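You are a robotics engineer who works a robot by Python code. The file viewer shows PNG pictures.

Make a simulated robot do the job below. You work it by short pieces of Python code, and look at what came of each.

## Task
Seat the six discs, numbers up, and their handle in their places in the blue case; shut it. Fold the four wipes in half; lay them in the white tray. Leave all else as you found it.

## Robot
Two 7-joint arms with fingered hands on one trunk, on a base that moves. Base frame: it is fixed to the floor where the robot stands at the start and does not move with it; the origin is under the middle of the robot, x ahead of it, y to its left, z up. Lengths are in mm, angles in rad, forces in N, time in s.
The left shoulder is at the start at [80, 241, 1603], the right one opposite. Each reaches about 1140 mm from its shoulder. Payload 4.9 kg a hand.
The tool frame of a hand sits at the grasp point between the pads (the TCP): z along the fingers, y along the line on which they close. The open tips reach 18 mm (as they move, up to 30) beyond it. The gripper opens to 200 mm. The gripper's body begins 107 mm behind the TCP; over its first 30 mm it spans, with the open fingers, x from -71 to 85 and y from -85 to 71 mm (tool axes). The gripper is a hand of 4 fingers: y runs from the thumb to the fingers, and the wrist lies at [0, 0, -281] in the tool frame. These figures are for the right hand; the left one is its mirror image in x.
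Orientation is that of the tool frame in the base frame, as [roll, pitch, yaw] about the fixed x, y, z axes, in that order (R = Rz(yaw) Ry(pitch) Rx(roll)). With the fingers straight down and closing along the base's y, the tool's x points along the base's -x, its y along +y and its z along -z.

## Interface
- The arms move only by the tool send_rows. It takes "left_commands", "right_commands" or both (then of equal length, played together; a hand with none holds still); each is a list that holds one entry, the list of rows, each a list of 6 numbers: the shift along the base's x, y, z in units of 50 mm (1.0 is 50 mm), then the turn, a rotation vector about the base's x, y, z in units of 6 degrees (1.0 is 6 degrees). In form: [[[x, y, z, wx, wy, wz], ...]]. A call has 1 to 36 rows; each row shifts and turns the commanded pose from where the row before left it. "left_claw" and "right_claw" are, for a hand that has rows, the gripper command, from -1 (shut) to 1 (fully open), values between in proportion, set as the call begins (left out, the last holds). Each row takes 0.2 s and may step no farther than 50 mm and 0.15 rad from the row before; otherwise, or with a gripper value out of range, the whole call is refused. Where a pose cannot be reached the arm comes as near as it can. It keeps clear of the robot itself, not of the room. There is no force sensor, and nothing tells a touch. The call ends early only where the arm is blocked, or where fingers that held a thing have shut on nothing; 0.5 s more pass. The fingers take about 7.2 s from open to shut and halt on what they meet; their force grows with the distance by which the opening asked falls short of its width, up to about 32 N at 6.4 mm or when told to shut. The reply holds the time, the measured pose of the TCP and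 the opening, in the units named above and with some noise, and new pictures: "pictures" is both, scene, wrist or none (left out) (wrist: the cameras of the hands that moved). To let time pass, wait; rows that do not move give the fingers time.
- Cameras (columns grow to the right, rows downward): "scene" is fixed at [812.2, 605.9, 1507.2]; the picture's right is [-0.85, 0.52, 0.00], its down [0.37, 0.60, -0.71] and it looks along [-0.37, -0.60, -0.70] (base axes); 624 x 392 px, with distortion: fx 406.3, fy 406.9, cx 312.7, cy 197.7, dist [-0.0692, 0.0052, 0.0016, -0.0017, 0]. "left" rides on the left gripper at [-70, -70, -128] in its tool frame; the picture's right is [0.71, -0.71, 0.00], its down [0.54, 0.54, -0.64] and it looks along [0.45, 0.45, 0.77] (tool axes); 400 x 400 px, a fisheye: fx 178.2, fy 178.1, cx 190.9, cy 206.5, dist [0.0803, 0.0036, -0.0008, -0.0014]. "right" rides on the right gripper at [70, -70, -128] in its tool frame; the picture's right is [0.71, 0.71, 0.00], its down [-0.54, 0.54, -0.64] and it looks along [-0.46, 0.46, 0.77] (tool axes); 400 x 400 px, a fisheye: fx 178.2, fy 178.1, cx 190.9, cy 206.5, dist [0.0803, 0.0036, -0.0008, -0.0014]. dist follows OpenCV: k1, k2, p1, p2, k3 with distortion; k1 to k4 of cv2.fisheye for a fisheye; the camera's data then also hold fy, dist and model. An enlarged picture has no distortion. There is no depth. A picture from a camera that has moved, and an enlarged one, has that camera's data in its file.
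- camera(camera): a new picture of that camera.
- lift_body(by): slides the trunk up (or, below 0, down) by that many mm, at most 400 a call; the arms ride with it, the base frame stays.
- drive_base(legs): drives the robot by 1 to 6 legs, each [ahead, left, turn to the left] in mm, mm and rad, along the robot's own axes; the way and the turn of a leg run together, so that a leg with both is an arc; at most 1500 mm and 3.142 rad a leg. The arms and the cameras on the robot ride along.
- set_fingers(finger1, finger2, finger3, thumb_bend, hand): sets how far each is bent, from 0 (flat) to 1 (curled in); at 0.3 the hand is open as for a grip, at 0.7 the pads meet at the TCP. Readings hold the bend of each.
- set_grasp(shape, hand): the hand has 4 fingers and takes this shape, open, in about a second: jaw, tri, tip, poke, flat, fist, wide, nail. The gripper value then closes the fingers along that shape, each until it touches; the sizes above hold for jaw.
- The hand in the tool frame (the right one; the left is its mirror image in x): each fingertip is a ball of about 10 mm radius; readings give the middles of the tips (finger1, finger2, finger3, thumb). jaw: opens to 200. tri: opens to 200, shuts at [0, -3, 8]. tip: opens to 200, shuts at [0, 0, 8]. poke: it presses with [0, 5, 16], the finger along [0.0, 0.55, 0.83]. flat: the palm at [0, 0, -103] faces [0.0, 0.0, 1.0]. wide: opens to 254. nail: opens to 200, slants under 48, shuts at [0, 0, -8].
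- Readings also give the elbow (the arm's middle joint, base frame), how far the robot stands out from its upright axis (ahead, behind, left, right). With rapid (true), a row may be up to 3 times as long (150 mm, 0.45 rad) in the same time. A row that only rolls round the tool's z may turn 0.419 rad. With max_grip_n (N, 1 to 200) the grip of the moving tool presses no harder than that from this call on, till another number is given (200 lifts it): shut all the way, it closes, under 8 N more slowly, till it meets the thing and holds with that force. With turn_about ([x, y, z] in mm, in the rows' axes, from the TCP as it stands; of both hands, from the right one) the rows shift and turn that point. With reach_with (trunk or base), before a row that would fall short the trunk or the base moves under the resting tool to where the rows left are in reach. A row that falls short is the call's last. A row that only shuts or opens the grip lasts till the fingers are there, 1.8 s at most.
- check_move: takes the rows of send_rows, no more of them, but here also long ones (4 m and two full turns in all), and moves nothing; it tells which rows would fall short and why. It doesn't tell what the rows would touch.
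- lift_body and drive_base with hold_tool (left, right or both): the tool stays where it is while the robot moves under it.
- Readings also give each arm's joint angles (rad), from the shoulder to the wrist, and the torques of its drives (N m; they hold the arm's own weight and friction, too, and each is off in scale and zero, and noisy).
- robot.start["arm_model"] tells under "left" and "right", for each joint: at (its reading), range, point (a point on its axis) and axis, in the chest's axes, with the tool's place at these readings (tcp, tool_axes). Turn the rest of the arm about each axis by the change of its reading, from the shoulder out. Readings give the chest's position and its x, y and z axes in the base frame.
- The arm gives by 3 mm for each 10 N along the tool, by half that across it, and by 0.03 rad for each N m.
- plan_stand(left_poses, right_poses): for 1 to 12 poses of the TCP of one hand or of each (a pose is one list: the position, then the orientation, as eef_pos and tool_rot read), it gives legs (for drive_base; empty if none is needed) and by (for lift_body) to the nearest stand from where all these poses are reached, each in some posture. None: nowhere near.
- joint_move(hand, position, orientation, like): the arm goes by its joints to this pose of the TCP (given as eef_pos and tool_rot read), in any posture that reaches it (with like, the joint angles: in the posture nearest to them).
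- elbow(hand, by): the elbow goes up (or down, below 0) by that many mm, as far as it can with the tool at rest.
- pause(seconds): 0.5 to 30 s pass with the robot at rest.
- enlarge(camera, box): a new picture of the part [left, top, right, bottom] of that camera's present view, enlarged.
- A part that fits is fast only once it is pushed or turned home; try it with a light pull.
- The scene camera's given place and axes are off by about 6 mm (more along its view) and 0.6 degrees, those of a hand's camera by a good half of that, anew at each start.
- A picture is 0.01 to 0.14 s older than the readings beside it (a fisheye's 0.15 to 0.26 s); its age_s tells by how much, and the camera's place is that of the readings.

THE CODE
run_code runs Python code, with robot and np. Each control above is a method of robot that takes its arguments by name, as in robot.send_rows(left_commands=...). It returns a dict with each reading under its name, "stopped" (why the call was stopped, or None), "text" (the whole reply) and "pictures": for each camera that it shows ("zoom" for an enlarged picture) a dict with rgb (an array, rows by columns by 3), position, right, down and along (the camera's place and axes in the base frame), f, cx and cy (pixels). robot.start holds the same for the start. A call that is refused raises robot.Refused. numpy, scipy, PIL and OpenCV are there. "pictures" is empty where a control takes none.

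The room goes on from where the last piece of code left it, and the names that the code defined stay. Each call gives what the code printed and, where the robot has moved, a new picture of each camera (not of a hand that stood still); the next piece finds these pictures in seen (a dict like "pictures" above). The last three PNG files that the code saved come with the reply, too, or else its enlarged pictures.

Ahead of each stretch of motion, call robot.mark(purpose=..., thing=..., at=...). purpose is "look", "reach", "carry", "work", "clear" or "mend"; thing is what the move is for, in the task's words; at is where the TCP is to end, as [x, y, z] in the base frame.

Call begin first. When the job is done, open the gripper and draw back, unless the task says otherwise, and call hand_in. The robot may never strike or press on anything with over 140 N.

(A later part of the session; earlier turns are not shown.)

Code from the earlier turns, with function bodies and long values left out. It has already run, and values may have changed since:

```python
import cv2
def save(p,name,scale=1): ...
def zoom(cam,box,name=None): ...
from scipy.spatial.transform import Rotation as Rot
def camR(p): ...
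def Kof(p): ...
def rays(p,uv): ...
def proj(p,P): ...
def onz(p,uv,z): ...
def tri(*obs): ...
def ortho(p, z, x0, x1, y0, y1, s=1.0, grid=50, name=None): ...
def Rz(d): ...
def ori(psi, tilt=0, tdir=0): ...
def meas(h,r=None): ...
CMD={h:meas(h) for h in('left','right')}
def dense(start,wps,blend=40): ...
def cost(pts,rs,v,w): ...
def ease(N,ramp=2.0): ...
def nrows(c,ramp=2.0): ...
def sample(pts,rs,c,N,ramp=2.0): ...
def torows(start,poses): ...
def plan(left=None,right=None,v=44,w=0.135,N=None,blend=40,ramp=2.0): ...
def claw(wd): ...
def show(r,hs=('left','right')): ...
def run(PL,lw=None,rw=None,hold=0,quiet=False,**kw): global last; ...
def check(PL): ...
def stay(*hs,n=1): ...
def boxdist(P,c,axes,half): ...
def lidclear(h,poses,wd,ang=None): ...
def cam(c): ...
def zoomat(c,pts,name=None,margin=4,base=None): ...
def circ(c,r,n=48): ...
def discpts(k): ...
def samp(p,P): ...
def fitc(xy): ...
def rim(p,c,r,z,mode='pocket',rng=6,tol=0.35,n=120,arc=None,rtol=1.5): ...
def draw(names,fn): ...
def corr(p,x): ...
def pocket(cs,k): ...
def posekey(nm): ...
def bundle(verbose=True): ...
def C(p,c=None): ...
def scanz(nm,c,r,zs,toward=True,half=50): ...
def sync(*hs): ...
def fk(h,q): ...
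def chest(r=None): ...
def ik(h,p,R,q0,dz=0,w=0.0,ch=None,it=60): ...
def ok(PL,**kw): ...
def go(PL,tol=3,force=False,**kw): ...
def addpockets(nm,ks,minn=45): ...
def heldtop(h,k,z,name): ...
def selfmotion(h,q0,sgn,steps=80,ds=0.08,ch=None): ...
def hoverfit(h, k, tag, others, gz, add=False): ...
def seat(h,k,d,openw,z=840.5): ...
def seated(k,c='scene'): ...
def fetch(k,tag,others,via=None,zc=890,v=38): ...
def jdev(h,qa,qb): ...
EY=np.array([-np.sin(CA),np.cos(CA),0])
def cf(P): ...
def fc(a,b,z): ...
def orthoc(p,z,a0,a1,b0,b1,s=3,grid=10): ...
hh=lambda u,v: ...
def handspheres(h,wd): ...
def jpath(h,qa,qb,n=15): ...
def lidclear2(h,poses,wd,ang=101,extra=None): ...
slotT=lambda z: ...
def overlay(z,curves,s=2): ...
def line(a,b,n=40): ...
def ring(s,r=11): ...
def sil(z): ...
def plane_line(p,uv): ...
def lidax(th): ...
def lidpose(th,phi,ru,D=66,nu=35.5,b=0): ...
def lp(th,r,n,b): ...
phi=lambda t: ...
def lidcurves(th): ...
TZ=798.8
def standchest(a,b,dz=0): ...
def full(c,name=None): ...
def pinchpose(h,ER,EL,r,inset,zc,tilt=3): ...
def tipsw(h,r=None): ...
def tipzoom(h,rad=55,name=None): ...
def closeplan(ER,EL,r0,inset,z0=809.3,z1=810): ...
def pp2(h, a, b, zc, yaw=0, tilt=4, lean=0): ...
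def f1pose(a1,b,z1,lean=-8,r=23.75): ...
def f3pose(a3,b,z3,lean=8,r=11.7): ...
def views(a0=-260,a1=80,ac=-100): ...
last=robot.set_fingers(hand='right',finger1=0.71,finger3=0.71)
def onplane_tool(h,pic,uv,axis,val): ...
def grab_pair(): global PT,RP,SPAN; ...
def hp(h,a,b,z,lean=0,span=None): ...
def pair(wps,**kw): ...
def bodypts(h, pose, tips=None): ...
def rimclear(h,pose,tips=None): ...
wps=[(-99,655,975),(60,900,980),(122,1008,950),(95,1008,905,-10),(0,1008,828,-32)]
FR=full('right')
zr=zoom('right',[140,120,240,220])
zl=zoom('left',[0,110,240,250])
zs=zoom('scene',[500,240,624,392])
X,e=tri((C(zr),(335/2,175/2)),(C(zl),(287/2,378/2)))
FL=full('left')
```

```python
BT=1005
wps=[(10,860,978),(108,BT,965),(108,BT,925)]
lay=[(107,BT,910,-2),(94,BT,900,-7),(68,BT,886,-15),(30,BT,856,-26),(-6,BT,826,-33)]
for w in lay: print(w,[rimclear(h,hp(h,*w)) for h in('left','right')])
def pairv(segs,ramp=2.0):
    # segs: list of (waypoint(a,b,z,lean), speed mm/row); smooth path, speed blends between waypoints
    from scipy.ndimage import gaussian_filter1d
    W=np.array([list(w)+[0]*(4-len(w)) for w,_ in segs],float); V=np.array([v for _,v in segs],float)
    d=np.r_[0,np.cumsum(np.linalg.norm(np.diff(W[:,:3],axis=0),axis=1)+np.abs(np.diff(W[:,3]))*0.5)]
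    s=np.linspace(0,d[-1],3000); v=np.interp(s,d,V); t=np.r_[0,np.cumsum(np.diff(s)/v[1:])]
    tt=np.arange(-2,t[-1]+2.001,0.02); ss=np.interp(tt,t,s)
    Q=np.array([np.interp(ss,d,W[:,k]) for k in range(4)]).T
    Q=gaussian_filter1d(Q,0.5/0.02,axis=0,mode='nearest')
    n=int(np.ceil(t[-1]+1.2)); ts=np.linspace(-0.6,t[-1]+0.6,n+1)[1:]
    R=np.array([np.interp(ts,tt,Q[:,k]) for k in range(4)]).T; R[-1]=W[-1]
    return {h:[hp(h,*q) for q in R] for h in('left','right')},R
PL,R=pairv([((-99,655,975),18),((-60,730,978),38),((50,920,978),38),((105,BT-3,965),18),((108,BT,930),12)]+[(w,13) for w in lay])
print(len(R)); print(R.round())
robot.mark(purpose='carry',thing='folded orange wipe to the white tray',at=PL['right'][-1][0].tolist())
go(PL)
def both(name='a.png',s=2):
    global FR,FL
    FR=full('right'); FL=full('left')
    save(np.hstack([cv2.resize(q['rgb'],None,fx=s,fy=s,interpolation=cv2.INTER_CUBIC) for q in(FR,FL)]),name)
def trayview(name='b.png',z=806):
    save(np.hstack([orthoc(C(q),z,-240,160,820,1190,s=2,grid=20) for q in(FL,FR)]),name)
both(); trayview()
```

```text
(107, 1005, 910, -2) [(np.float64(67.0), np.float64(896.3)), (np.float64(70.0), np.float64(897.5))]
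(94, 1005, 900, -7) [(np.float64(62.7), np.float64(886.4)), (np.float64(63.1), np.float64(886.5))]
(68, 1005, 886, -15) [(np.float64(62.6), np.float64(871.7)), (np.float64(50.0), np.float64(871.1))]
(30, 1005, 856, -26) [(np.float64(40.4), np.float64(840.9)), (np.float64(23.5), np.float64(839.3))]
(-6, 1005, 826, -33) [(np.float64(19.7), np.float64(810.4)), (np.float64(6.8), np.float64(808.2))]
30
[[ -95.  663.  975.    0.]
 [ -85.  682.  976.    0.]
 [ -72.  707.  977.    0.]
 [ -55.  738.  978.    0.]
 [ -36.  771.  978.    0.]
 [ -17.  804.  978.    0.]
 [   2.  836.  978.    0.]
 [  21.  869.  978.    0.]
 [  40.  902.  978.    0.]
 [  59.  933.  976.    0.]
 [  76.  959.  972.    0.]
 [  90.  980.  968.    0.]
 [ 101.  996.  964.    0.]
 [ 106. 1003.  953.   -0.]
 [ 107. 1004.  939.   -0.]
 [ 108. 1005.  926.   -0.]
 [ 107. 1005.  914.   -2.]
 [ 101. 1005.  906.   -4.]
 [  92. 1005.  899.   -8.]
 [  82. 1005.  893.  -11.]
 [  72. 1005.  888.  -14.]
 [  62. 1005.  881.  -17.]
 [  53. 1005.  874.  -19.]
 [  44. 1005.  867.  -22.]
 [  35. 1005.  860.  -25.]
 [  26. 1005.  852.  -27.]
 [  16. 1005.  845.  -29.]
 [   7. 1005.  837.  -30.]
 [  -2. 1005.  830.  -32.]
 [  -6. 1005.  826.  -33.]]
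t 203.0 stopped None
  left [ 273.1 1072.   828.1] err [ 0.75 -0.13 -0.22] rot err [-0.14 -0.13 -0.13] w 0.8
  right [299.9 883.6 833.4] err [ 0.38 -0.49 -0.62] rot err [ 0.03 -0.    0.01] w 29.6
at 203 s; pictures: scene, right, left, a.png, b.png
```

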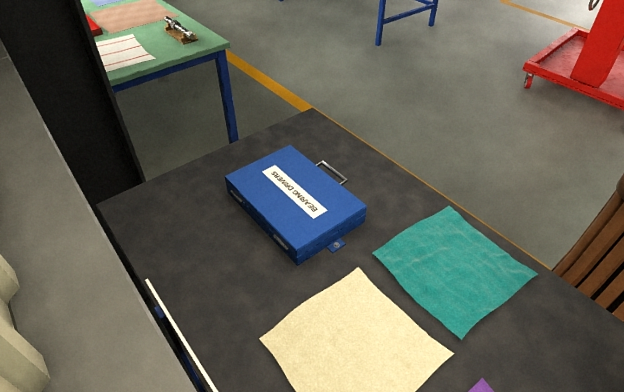

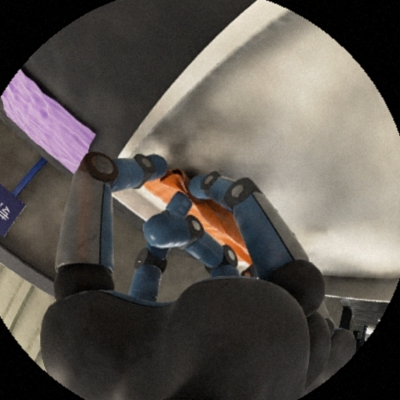

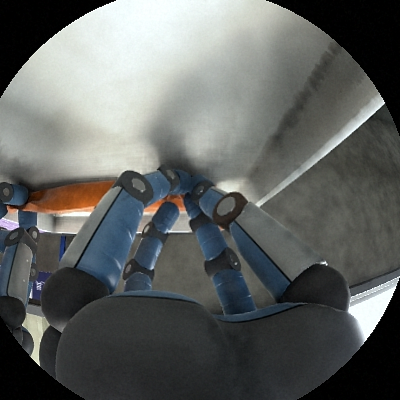

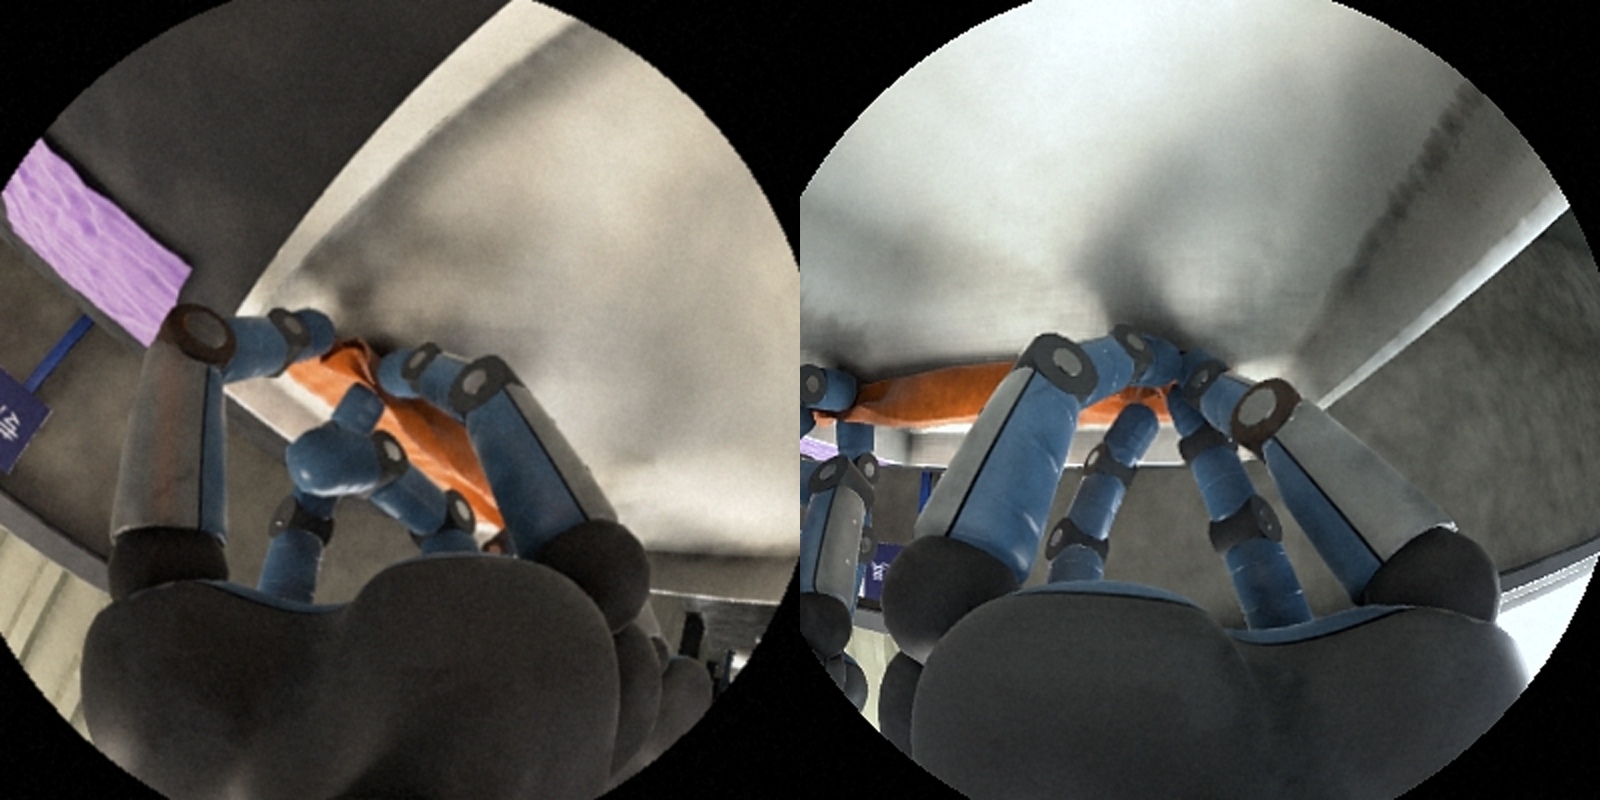

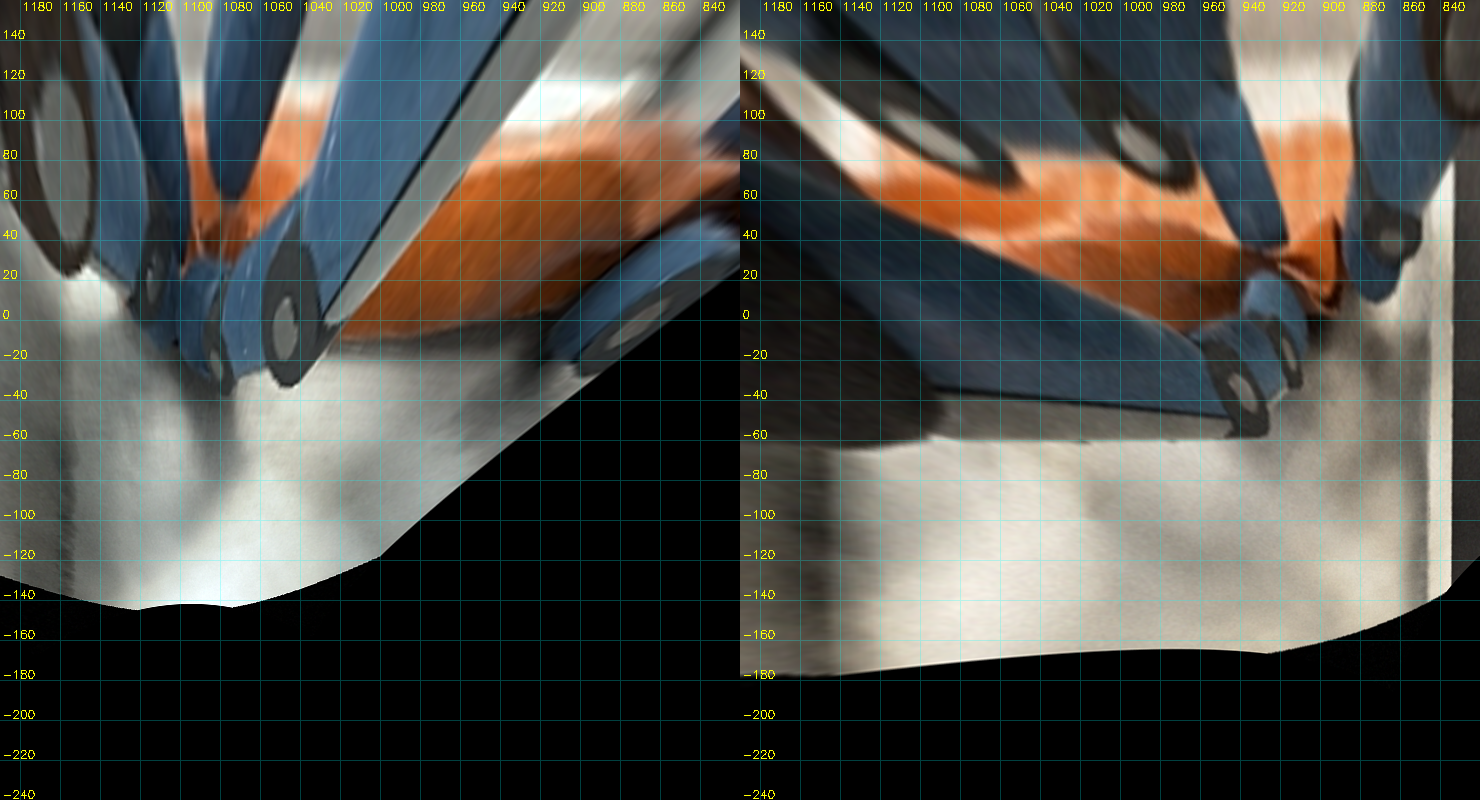

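```python
print(tipsw('left').round(1),last['left_fingertips'])
P=hp('right',-70,BT,960,-5)
robot.mark(purpose='clear',thing='orange wipe',at=P[0].tolist())
run({'left':[hp('left',-6,BT,828,-33)]},lw=32,quiet=True)
last=robot.set_fingers(hand='right',finger3=0.60)
print(tipsw('left').round(1),last['left_grip_width'],tipsw('right').round(1))
both()
```

```text
[[ -14.3 1091.2  815.5]
 [  13.6 1080.4  832.8]
 [   4.5 1102.8  823.7]
 [  -8.6 1107.7  817. ]] [[-15.7, 1.3, 7.8], [-0.3, 32.3, 7.9], [6.6, 7.6, 11.8], [-0.2, -6.2, 10.5]]
[[ -20.2 1085.6  815.3]
 [   9.9 1085.3  832.8]
 [   8.9 1120.8  833.5]
 [ -21.3 1121.   816.7]] 33.1 [[-10.5 913.2 822.4]
 [-39.6 889.7 883.3]
 [ 22.  912.1 843. ]
 [ -5.5 870.4 829.3]]
at 205 s; pictures: scene, left, a.png
```

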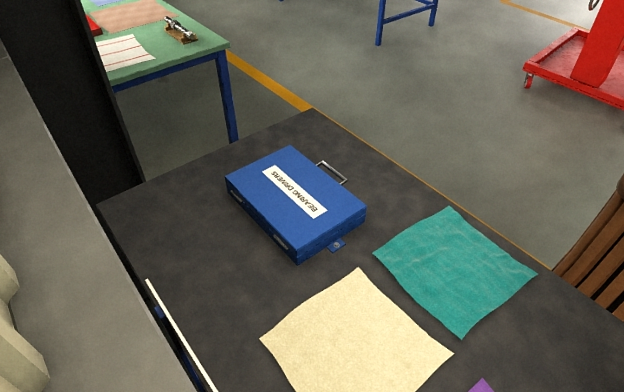

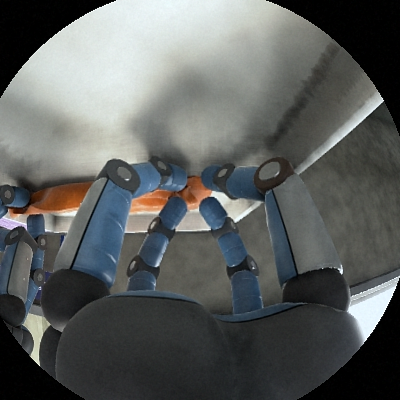

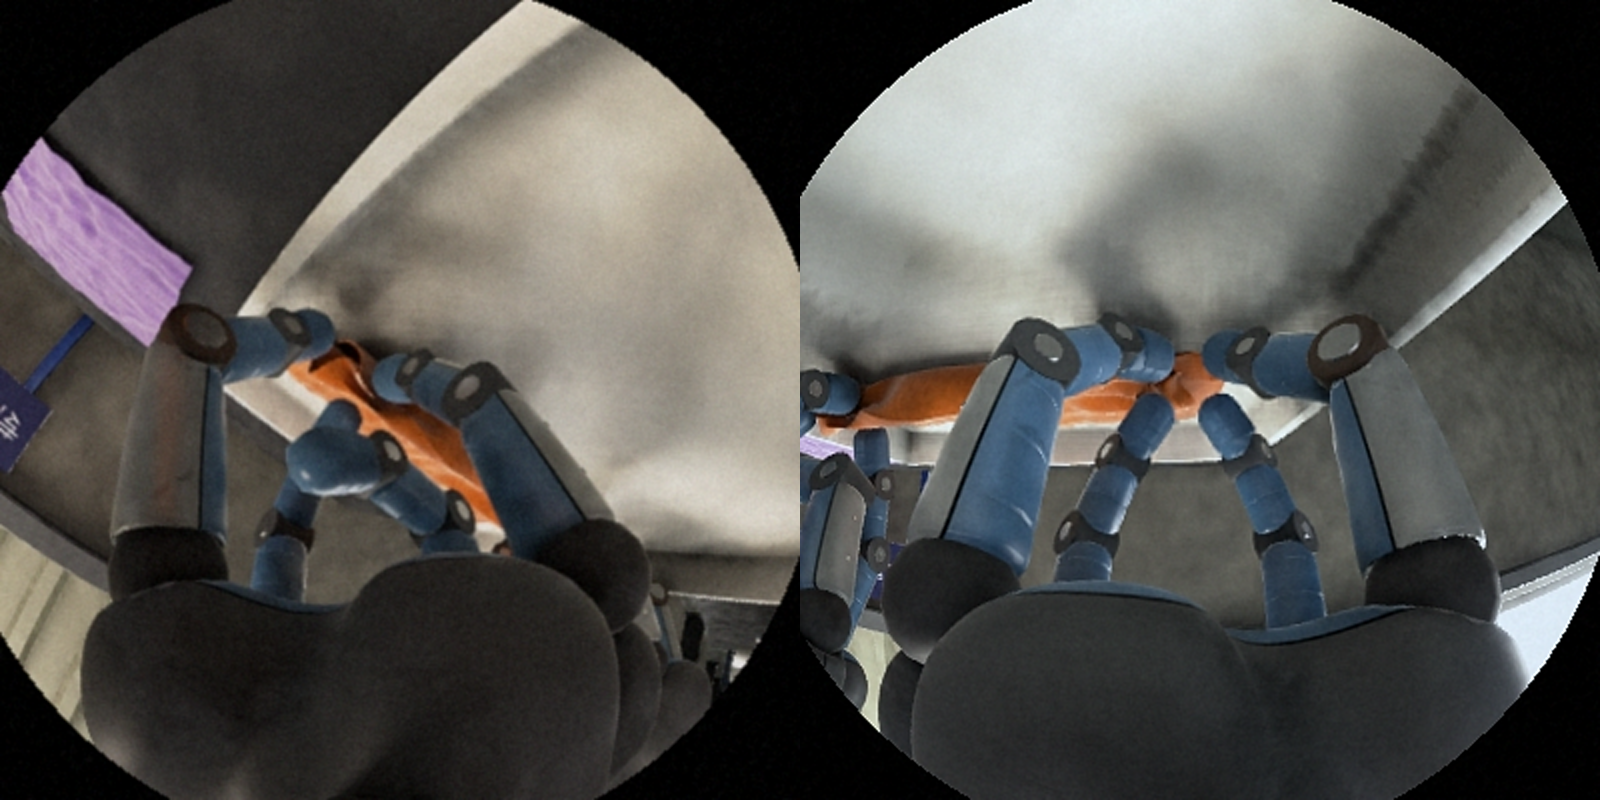

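```python
PL,R=pairv([((-6,BT,827,-33),12),((-50,BT,829,-33),16),((-72,BT,870,-24),26),((-70,BT-25,940,-8),34),((-70,BT-80,970,0),30)])
print(len(R))
go(PL)
both(); trayview()
```

```text
12
t 209.0 stopped None
  left [222.6 983.7 973.6] err [ 1.01 -0.93 -1.14] rot err [ 0.02 -0.16  0.17] w 33.1
  right [252.4 796.1 977.9] err [ 0.89 -0.86 -0.54] rot err [ 0.28  0.16 -0.22] w 28.9
at 209 s; pictures: scene, right, left, a.png, b.png
```

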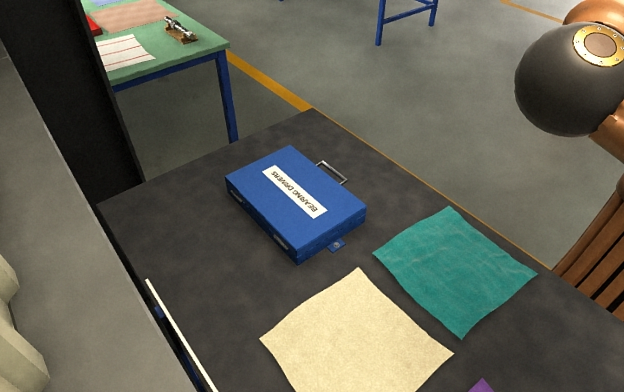

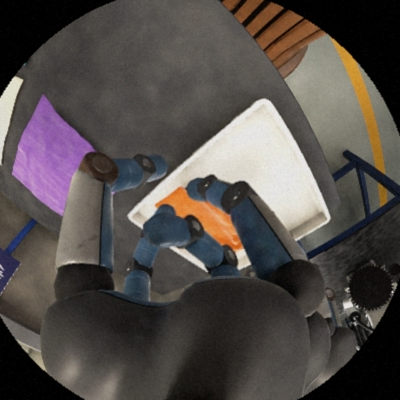

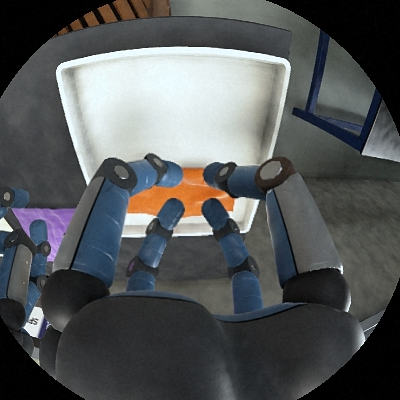

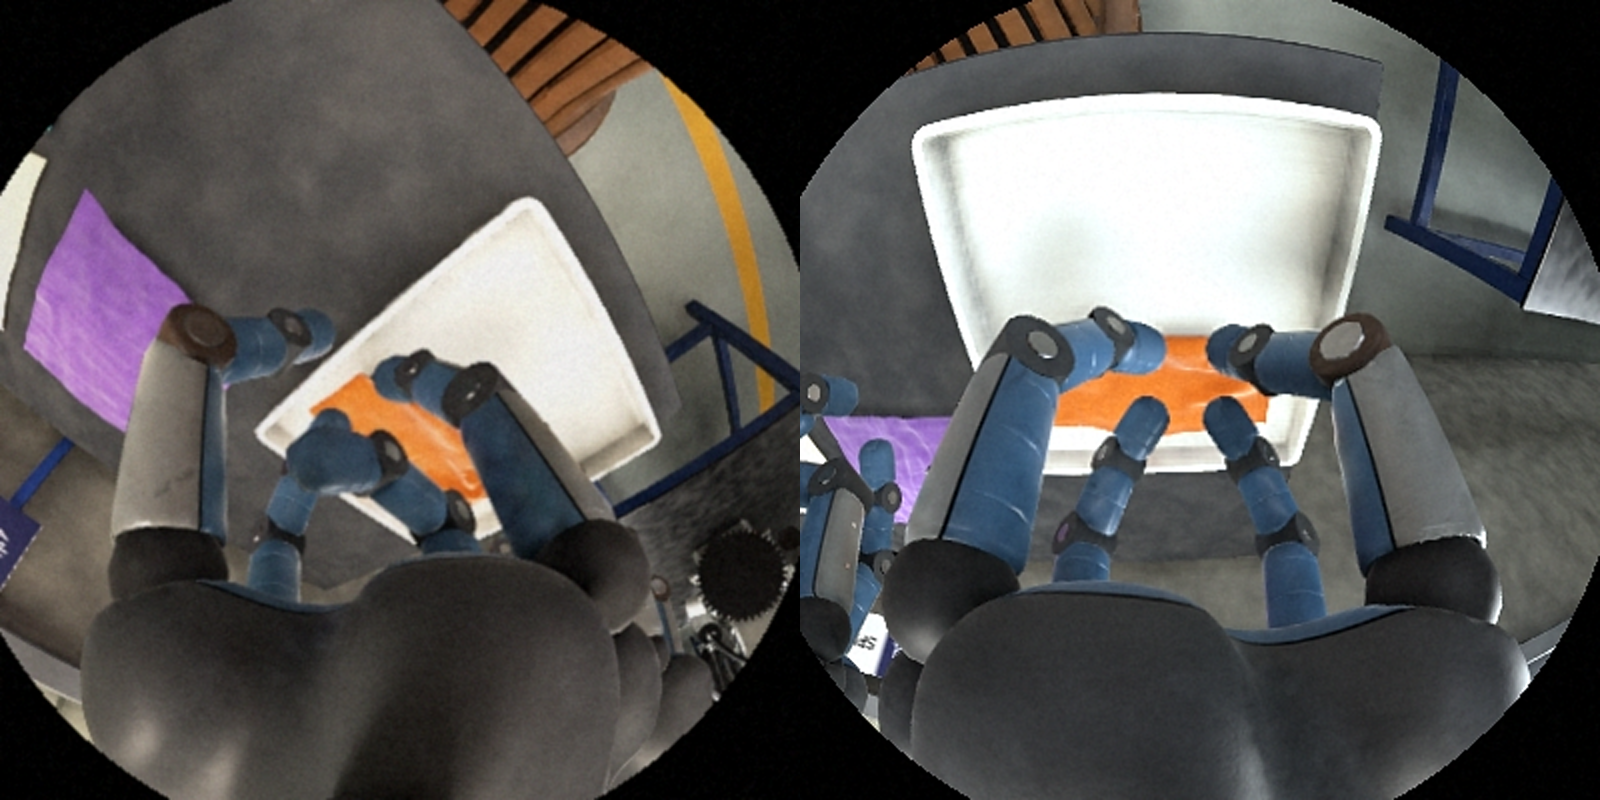

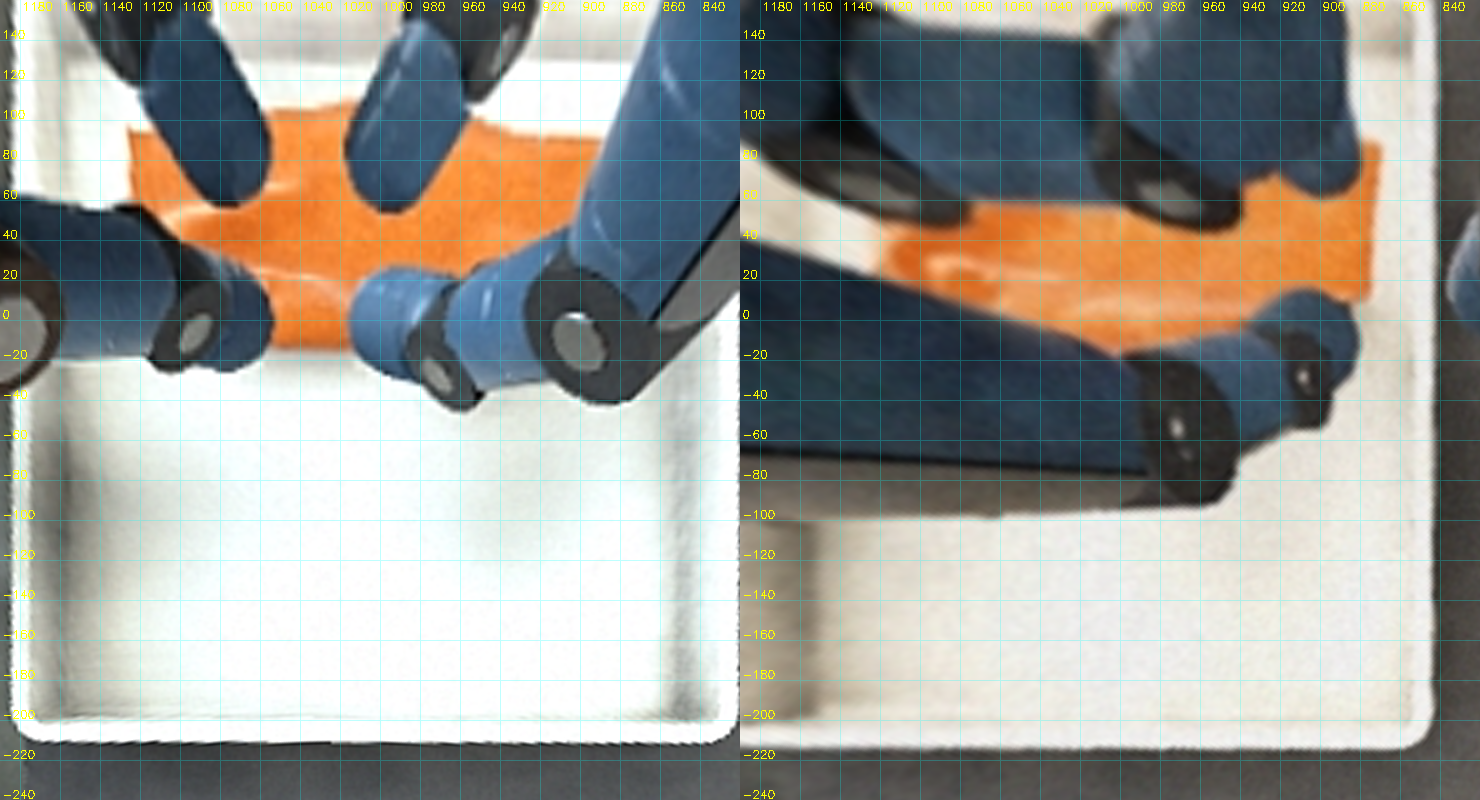

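```python
pts=np.array([fc(-30,860,806),fc(120,860,806),fc(-30,1150,806),fc(120,1150,806)])
zr=zoomat('right',pts); zl=zoomat('left',pts)
save(zr,'a.png',2.5); save(zl,'b.png',2.5)
```

```text
at 209 s; pictures: a.png, b.png
```

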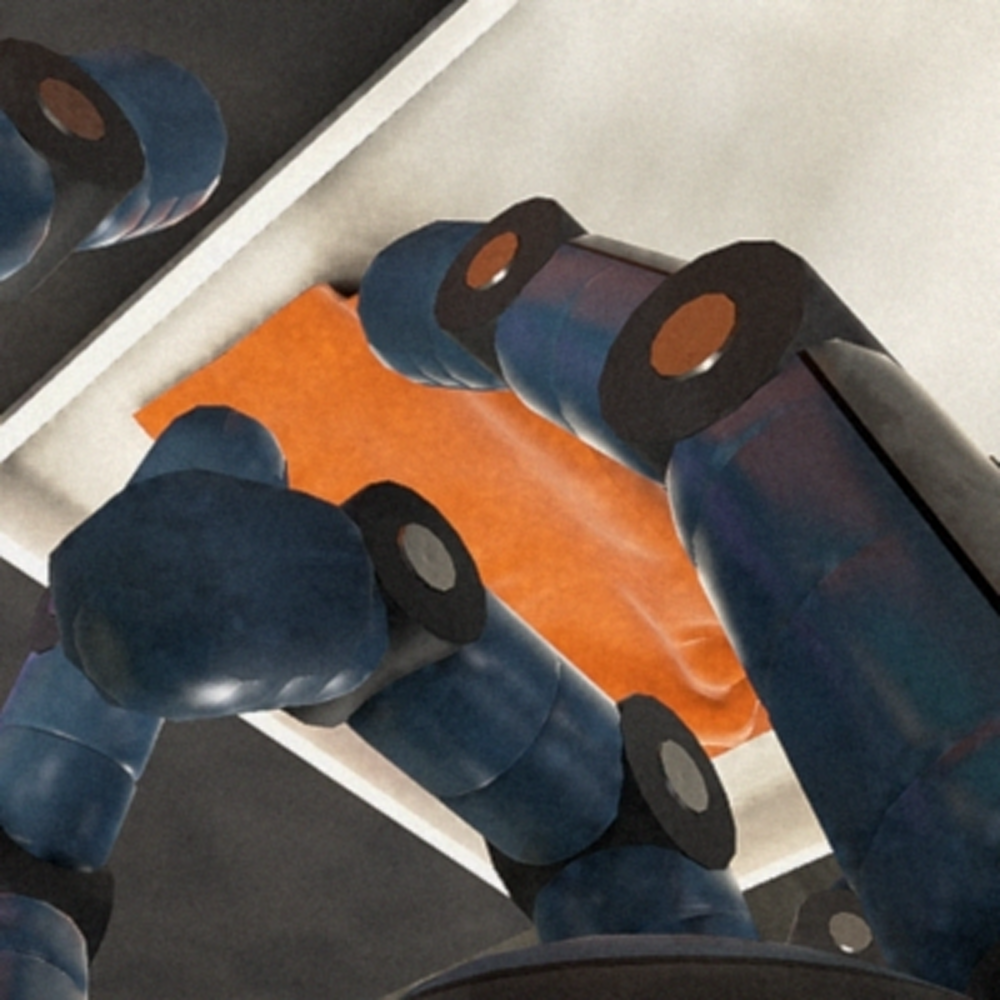

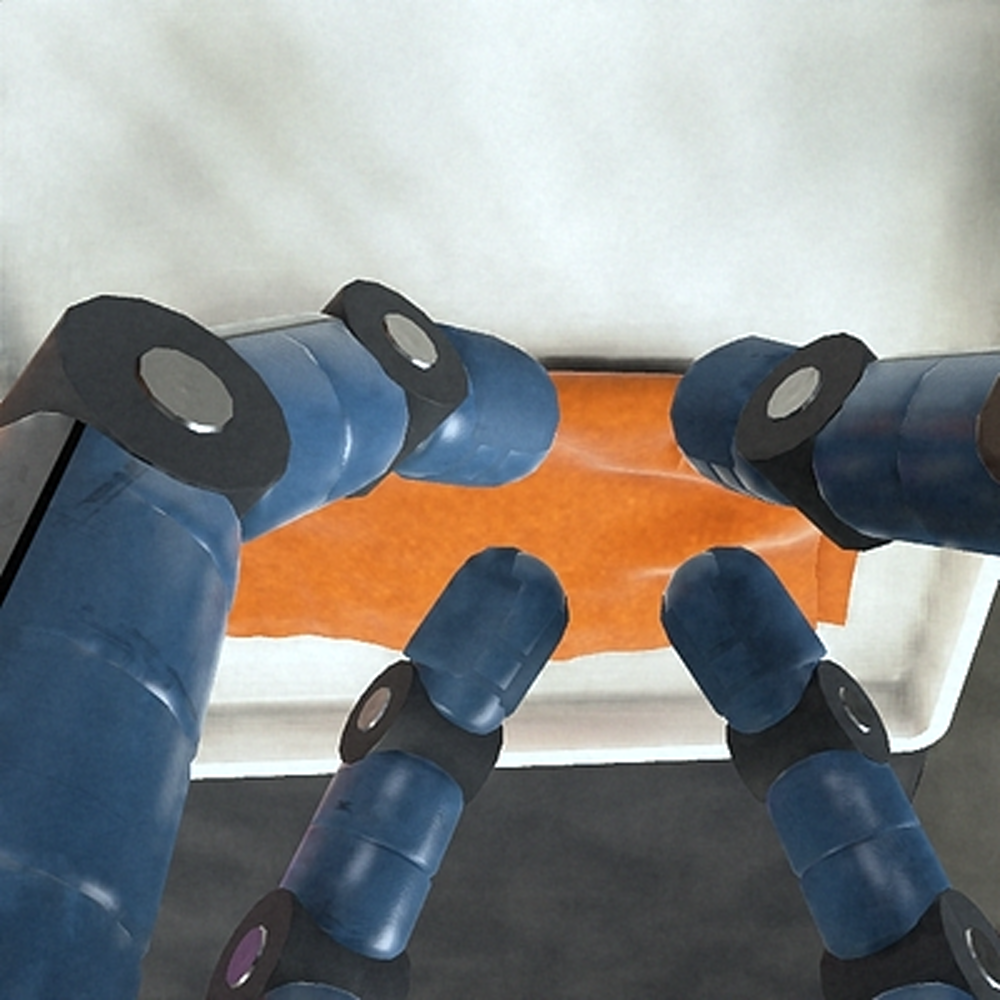

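```python
yw=-3.5
HR=pp2('right',-101,259,885,yaw=yw); HL=pp2('left',-92,455,885,yaw=yw)
PL=plan(left=[pp2('left',-88,600,950,yaw=yw+10),HL],right=[pp2('right',-92,400,950,yaw=yw),HR],v=42,blend=80)
print(len(PL['left']),ok(PL))
d=[np.linalg.norm(l[0]-r[0]) for l,r in zip(PL['left'],PL['right'])]; print(np.round(d))
print(robot.set_fingers.__doc__)
```

```text
16 True
[190. 190. 191. 191. 192. 192. 192. 193. 193. 193. 194. 194. 195. 195. 195. 195.]
None
at 209 s; pictures: scene
```

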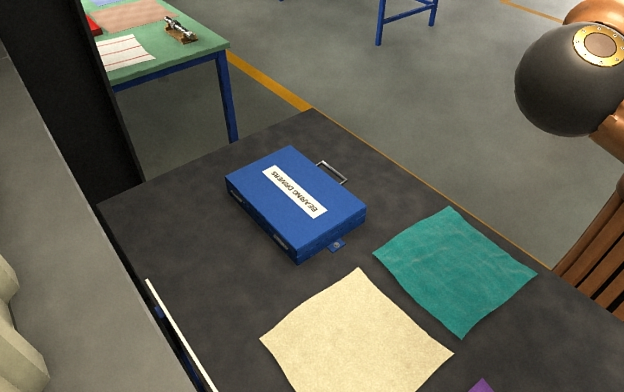

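```python
ZT=zoom('scene',[360,195,550,350]); ZT['cam']='scene'
robot.mark(purpose='reach',thing='teal wipe',at=HR[0].tolist())
go(PL,lw=62)
last=robot.set_fingers(hand='left',finger1=0.605,finger2=1.0,finger3=0.605)
last=robot.set_fingers(hand='right',finger1=0.605,finger3=0.605)
print(last['left_fingertips'],last['right_fingertips'])
both()
def wview(a0,a1,b0,b1,name='b.png',s=2):
    save(np.hstack([orthoc(C(q),TZ+2,a0,a1,b0,b1,s=s,grid=20) for q in(FL,FR)]),name)
wview(-260,60,200,520)
save(orthoc(C(ZT),TZ+2,-260,60,200,520,s=3,grid=20),'c.png')
```

```text
t 213.3 stopped None
  left [279.4 418.3 892.5] err [ 1.27 -0.19 -0.48] rot err [-0.13 -0.01  0.07] w 63.5
  right [295.8 223.8 893.3] err [ 0.7  -0.34  0.32] rot err [ 0.14 -0.11 -0.13] w 28.9
[[-35.0, 0.1, 7.7], [0.3, -17.8, -38.6], [34.7, 0.2, 7.7], [-0.7, -40.1, 7.4]] [[28.3, -0.4, 9.0], [-0.6, -26.8, -56.5], [-35.6, 0.3, 7.3], [0.5, -41.7, 8.5]]
at 216 s; pictures: scene, right, left, a.png, b.png, c.png
```

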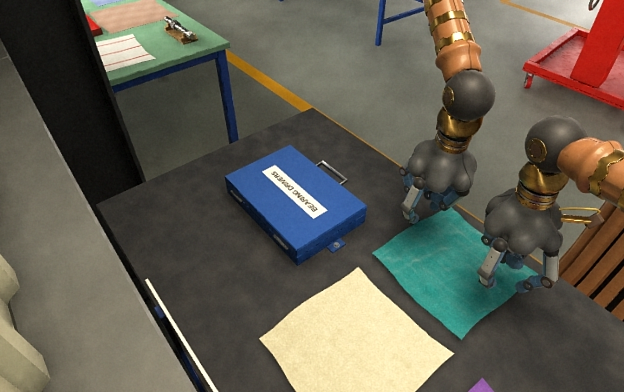

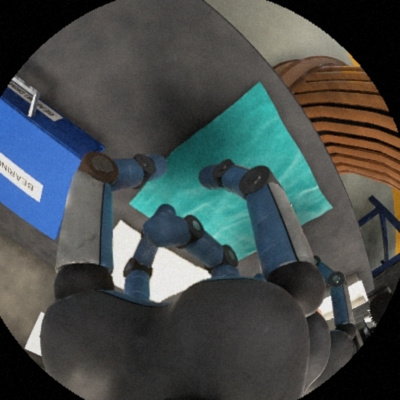

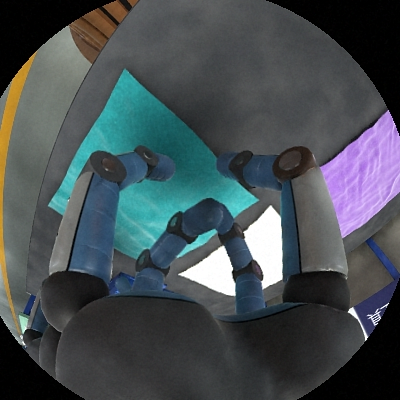

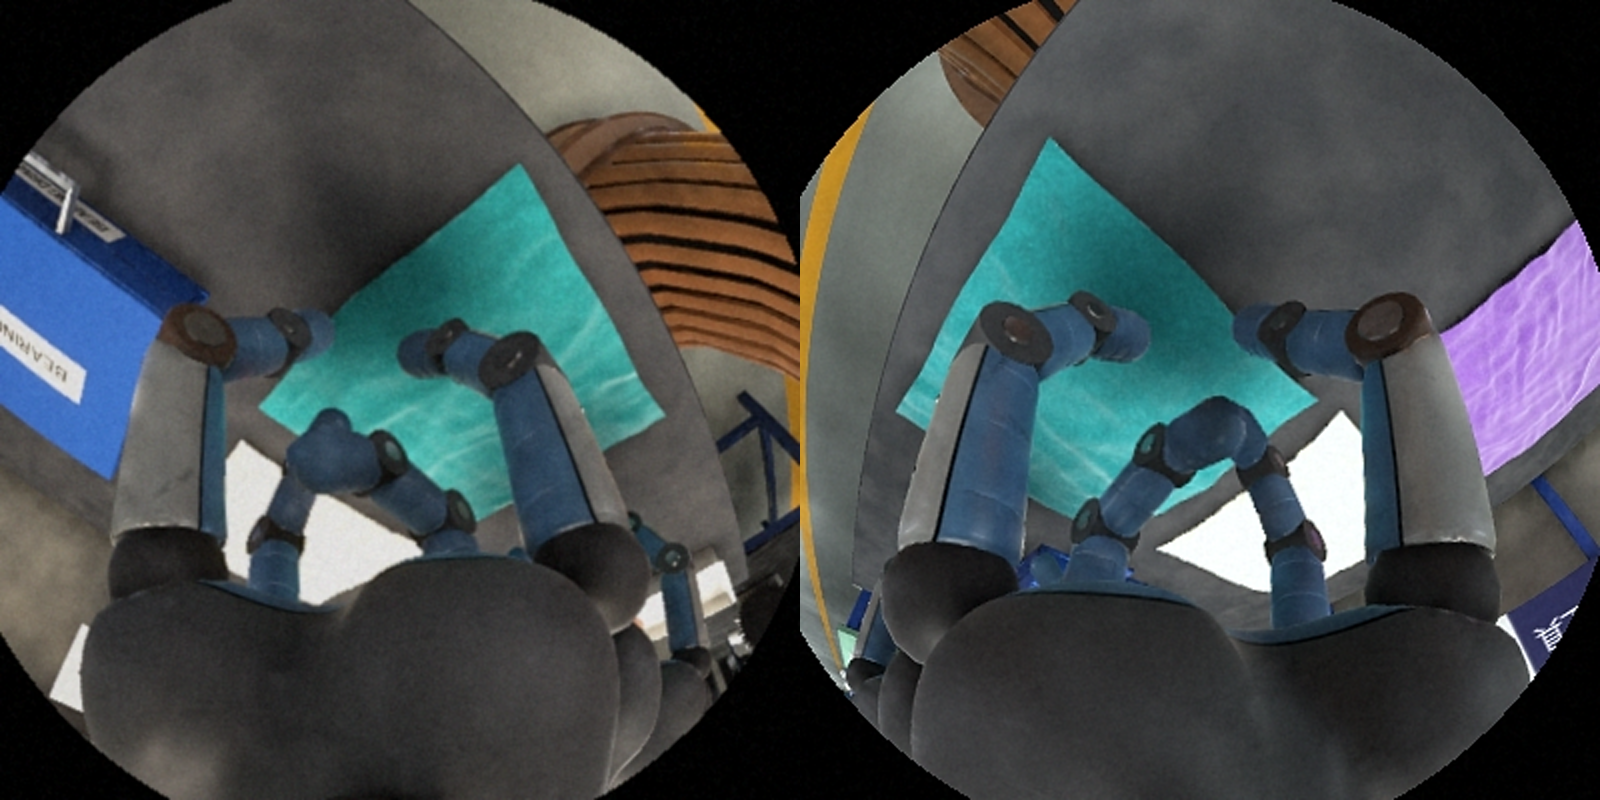

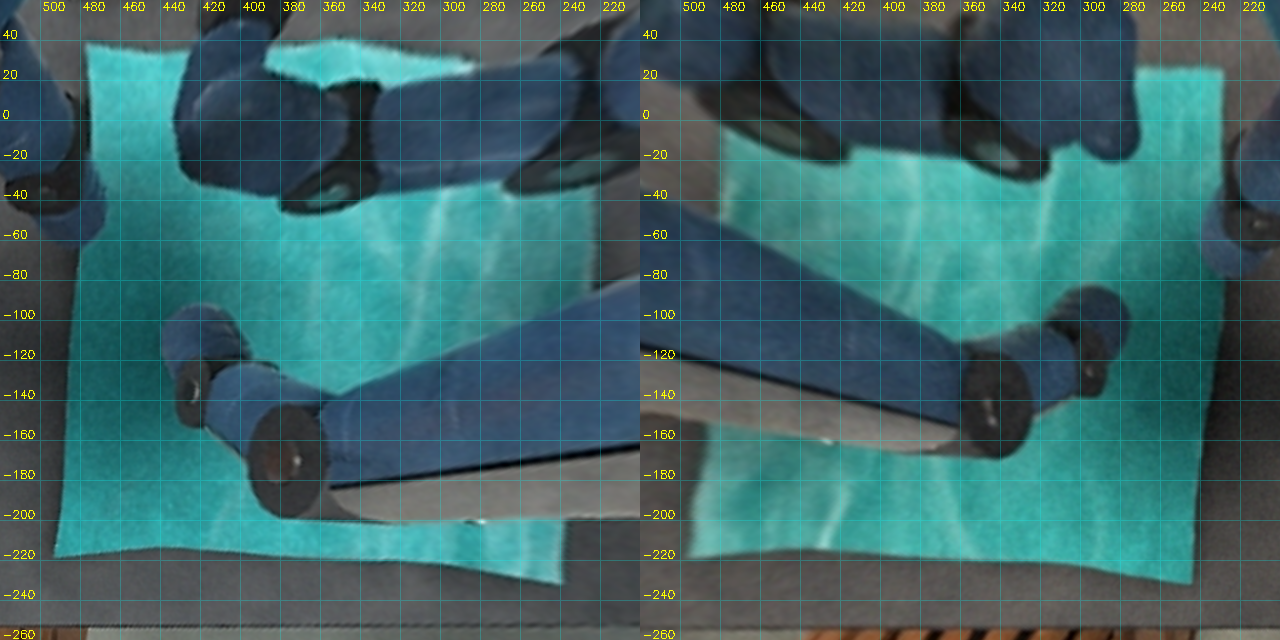

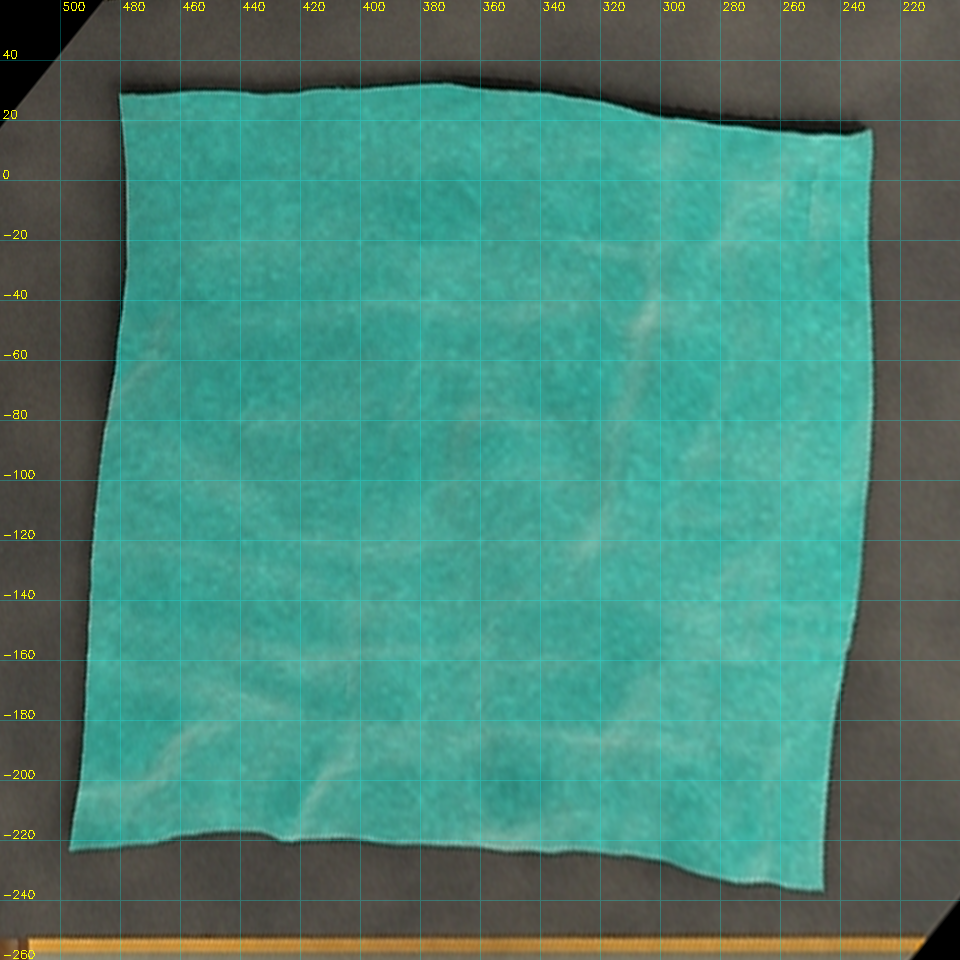

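```python
yw=-3.1
G={'right':(-101.7,256),'left':(-91.0,456)}
def gp(h,z): return pp2(h,*G[h],z,yaw=yw)
def down(z,z0=None):
    z0=z0 or cf(CMD['right'][0])[2]-8
    zs=[z+(z0-z)*f for f in (0.93,0.75,0.52,0.3,0.14,0.05,0.015,0)]
    st={h:cf(CMD[h][0]+CMD[h][1].apply([0,0,8])) for h in G}
    PL={}
    for h in G:
        PL[h]=[]
        for i,zz in enumerate(zs):
            f=min(1,(i+1)/4); p,R=gp(h,zz); Rr=Rot.from_rotvec((R*CMD[h][1].inv()).as_rotvec()*f)*CMD[h][1]
            c=np.array(G[h])*f+st[h][:2]*(1-f)
            PL[h].append((fc(c[0],c[1],zz)-Rr.apply([0,0,8]),Rr))
    return PL
go(down(811.6),max_grip_n=25)
def state():
    for h in('left','right'):
        T=tipsw(h); print(h,'near',T[0].round(1),'far',T[2].round(1),'gap',np.linalg.norm(T[0]-T[2]).round(1),'give',(meas(h)[0]-CMD[h][0]).round(2),last[h+'_bend'])
state(); both(); wview(-260,60,200,520)
```

```text
t 217.8 stopped None
  right [295.4 221.  820.1] err [ 0.6  -0.07  0.52] rot err [ 0.29  0.14 -0.01] w 39.1
  left [280.2 419.1 819.8] err [ 1.21 -0.51  0.22] rot err [-0.01 -0.   -0.33] w 38.8
left near [-124.8  457.3  812.1] far [-55.8 452.9 811.8] gap 69.1 give [ 1.21 -0.51  0.22] [0.6, 1.0, 0.6, 0.58]
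right near [-135.2  257.6  812.1] far [-65.6 254.3 812.7] gap 69.7 give [ 0.6  -0.07  0.52] [0.6, 1.0, 0.6, 0.57]
at 218 s; pictures: scene, right, left, a.png, b.png
```

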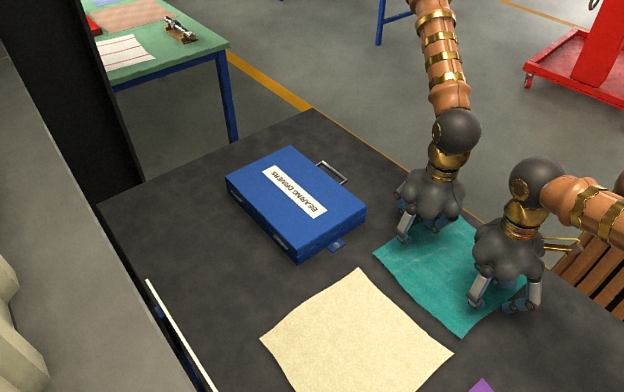

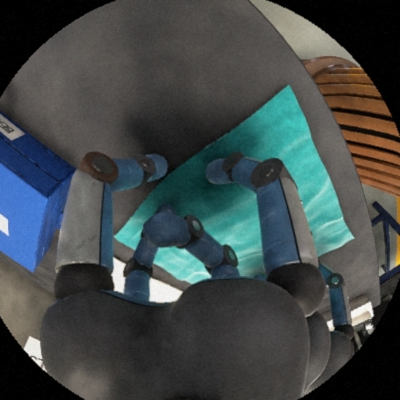

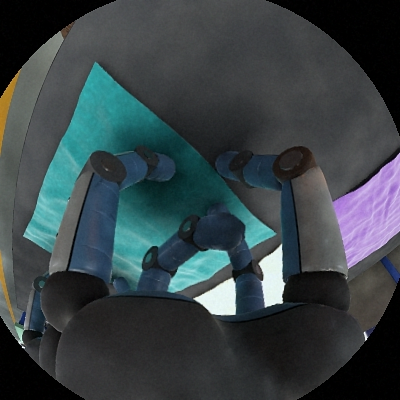

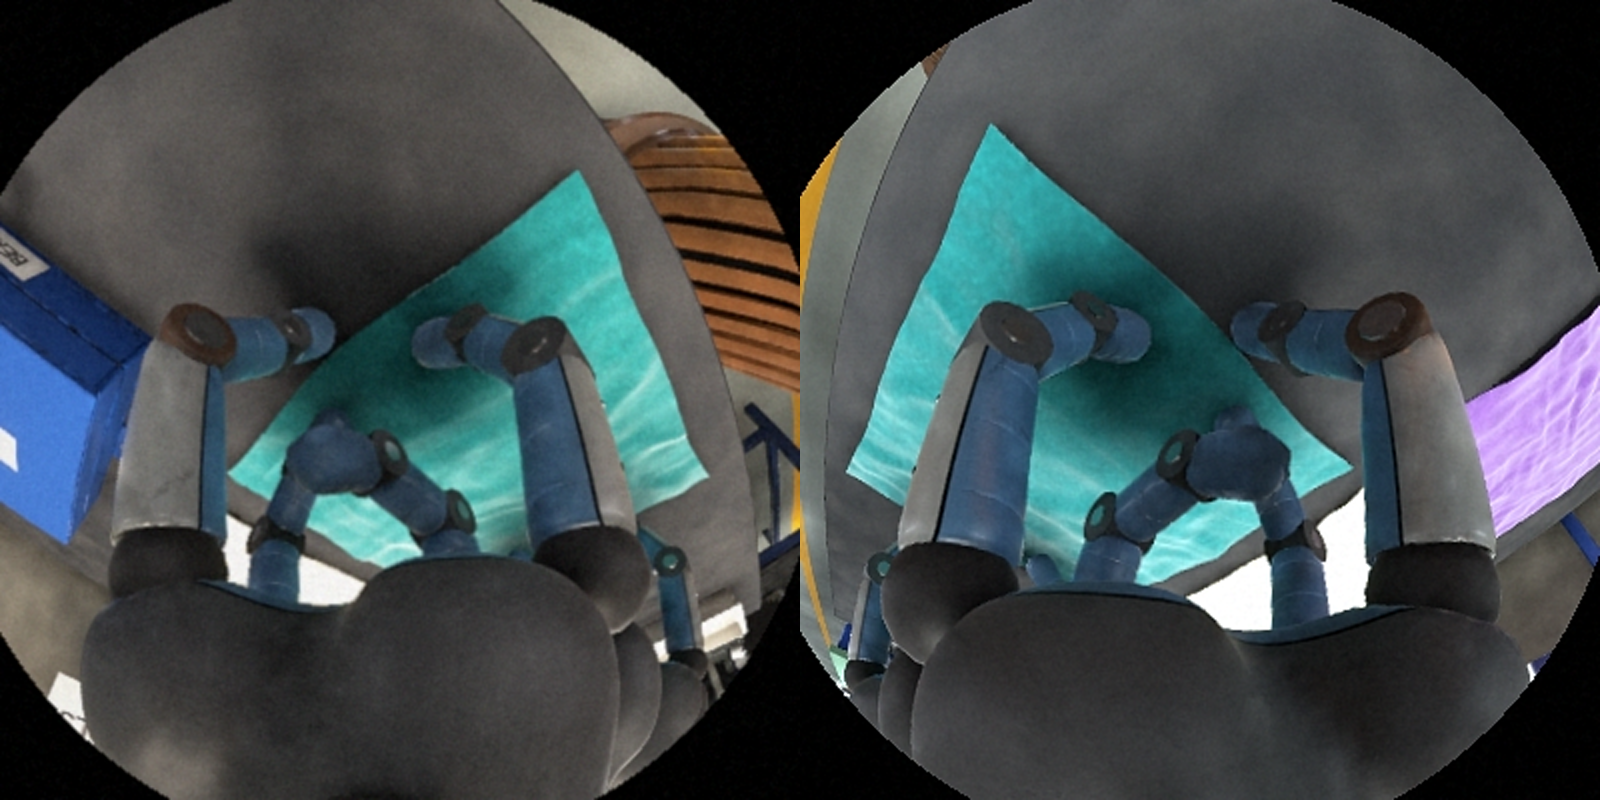

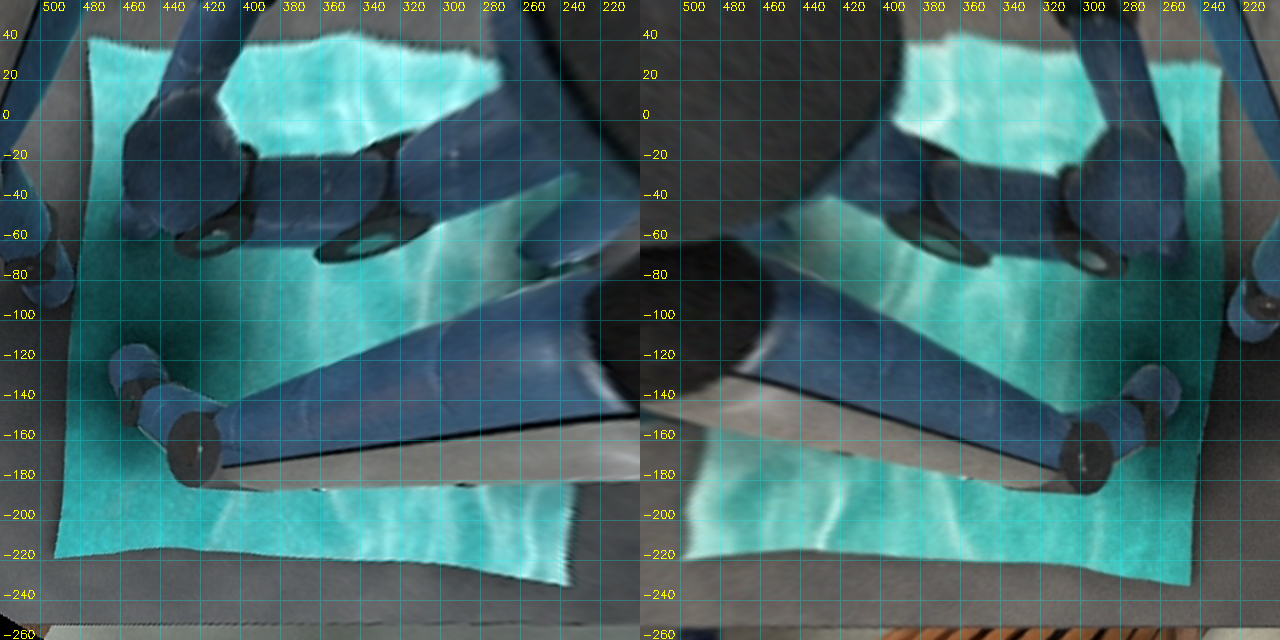

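```python
r=robot.camera(camera='scene'); print(r.keys())
r=robot.check_move(right_commands=[[[0,0,0,0,0,0]]]); print(r.keys(), r['text'][:300])
print(last['left_joint torques'],last['right_joint torques'])
```

```text
dict_keys(['stopped', 'text', 'taken', 'pictures'])
dict_keys(['stopped', 'text', 'every row is in reach', 'right fingertips at the last pose, as now bent (base frame)', 'pictures']) every row is in reach
right fingertips at the last pose, as now bent (base frame): [[261.0, 217.0, 811.0], [296.0, 198.0, 878.0], [330.0, 223.0, 811.0], [298.0, 178.0, 814.0]]
[-0.15, 32.95, 10.56, 6.17, 0.11, -0.02, 0.11] [1.11, 27.34, 5.85, 4.47, 0.23, -0.11, 0.56]
at 218 s; pictures: scene
```

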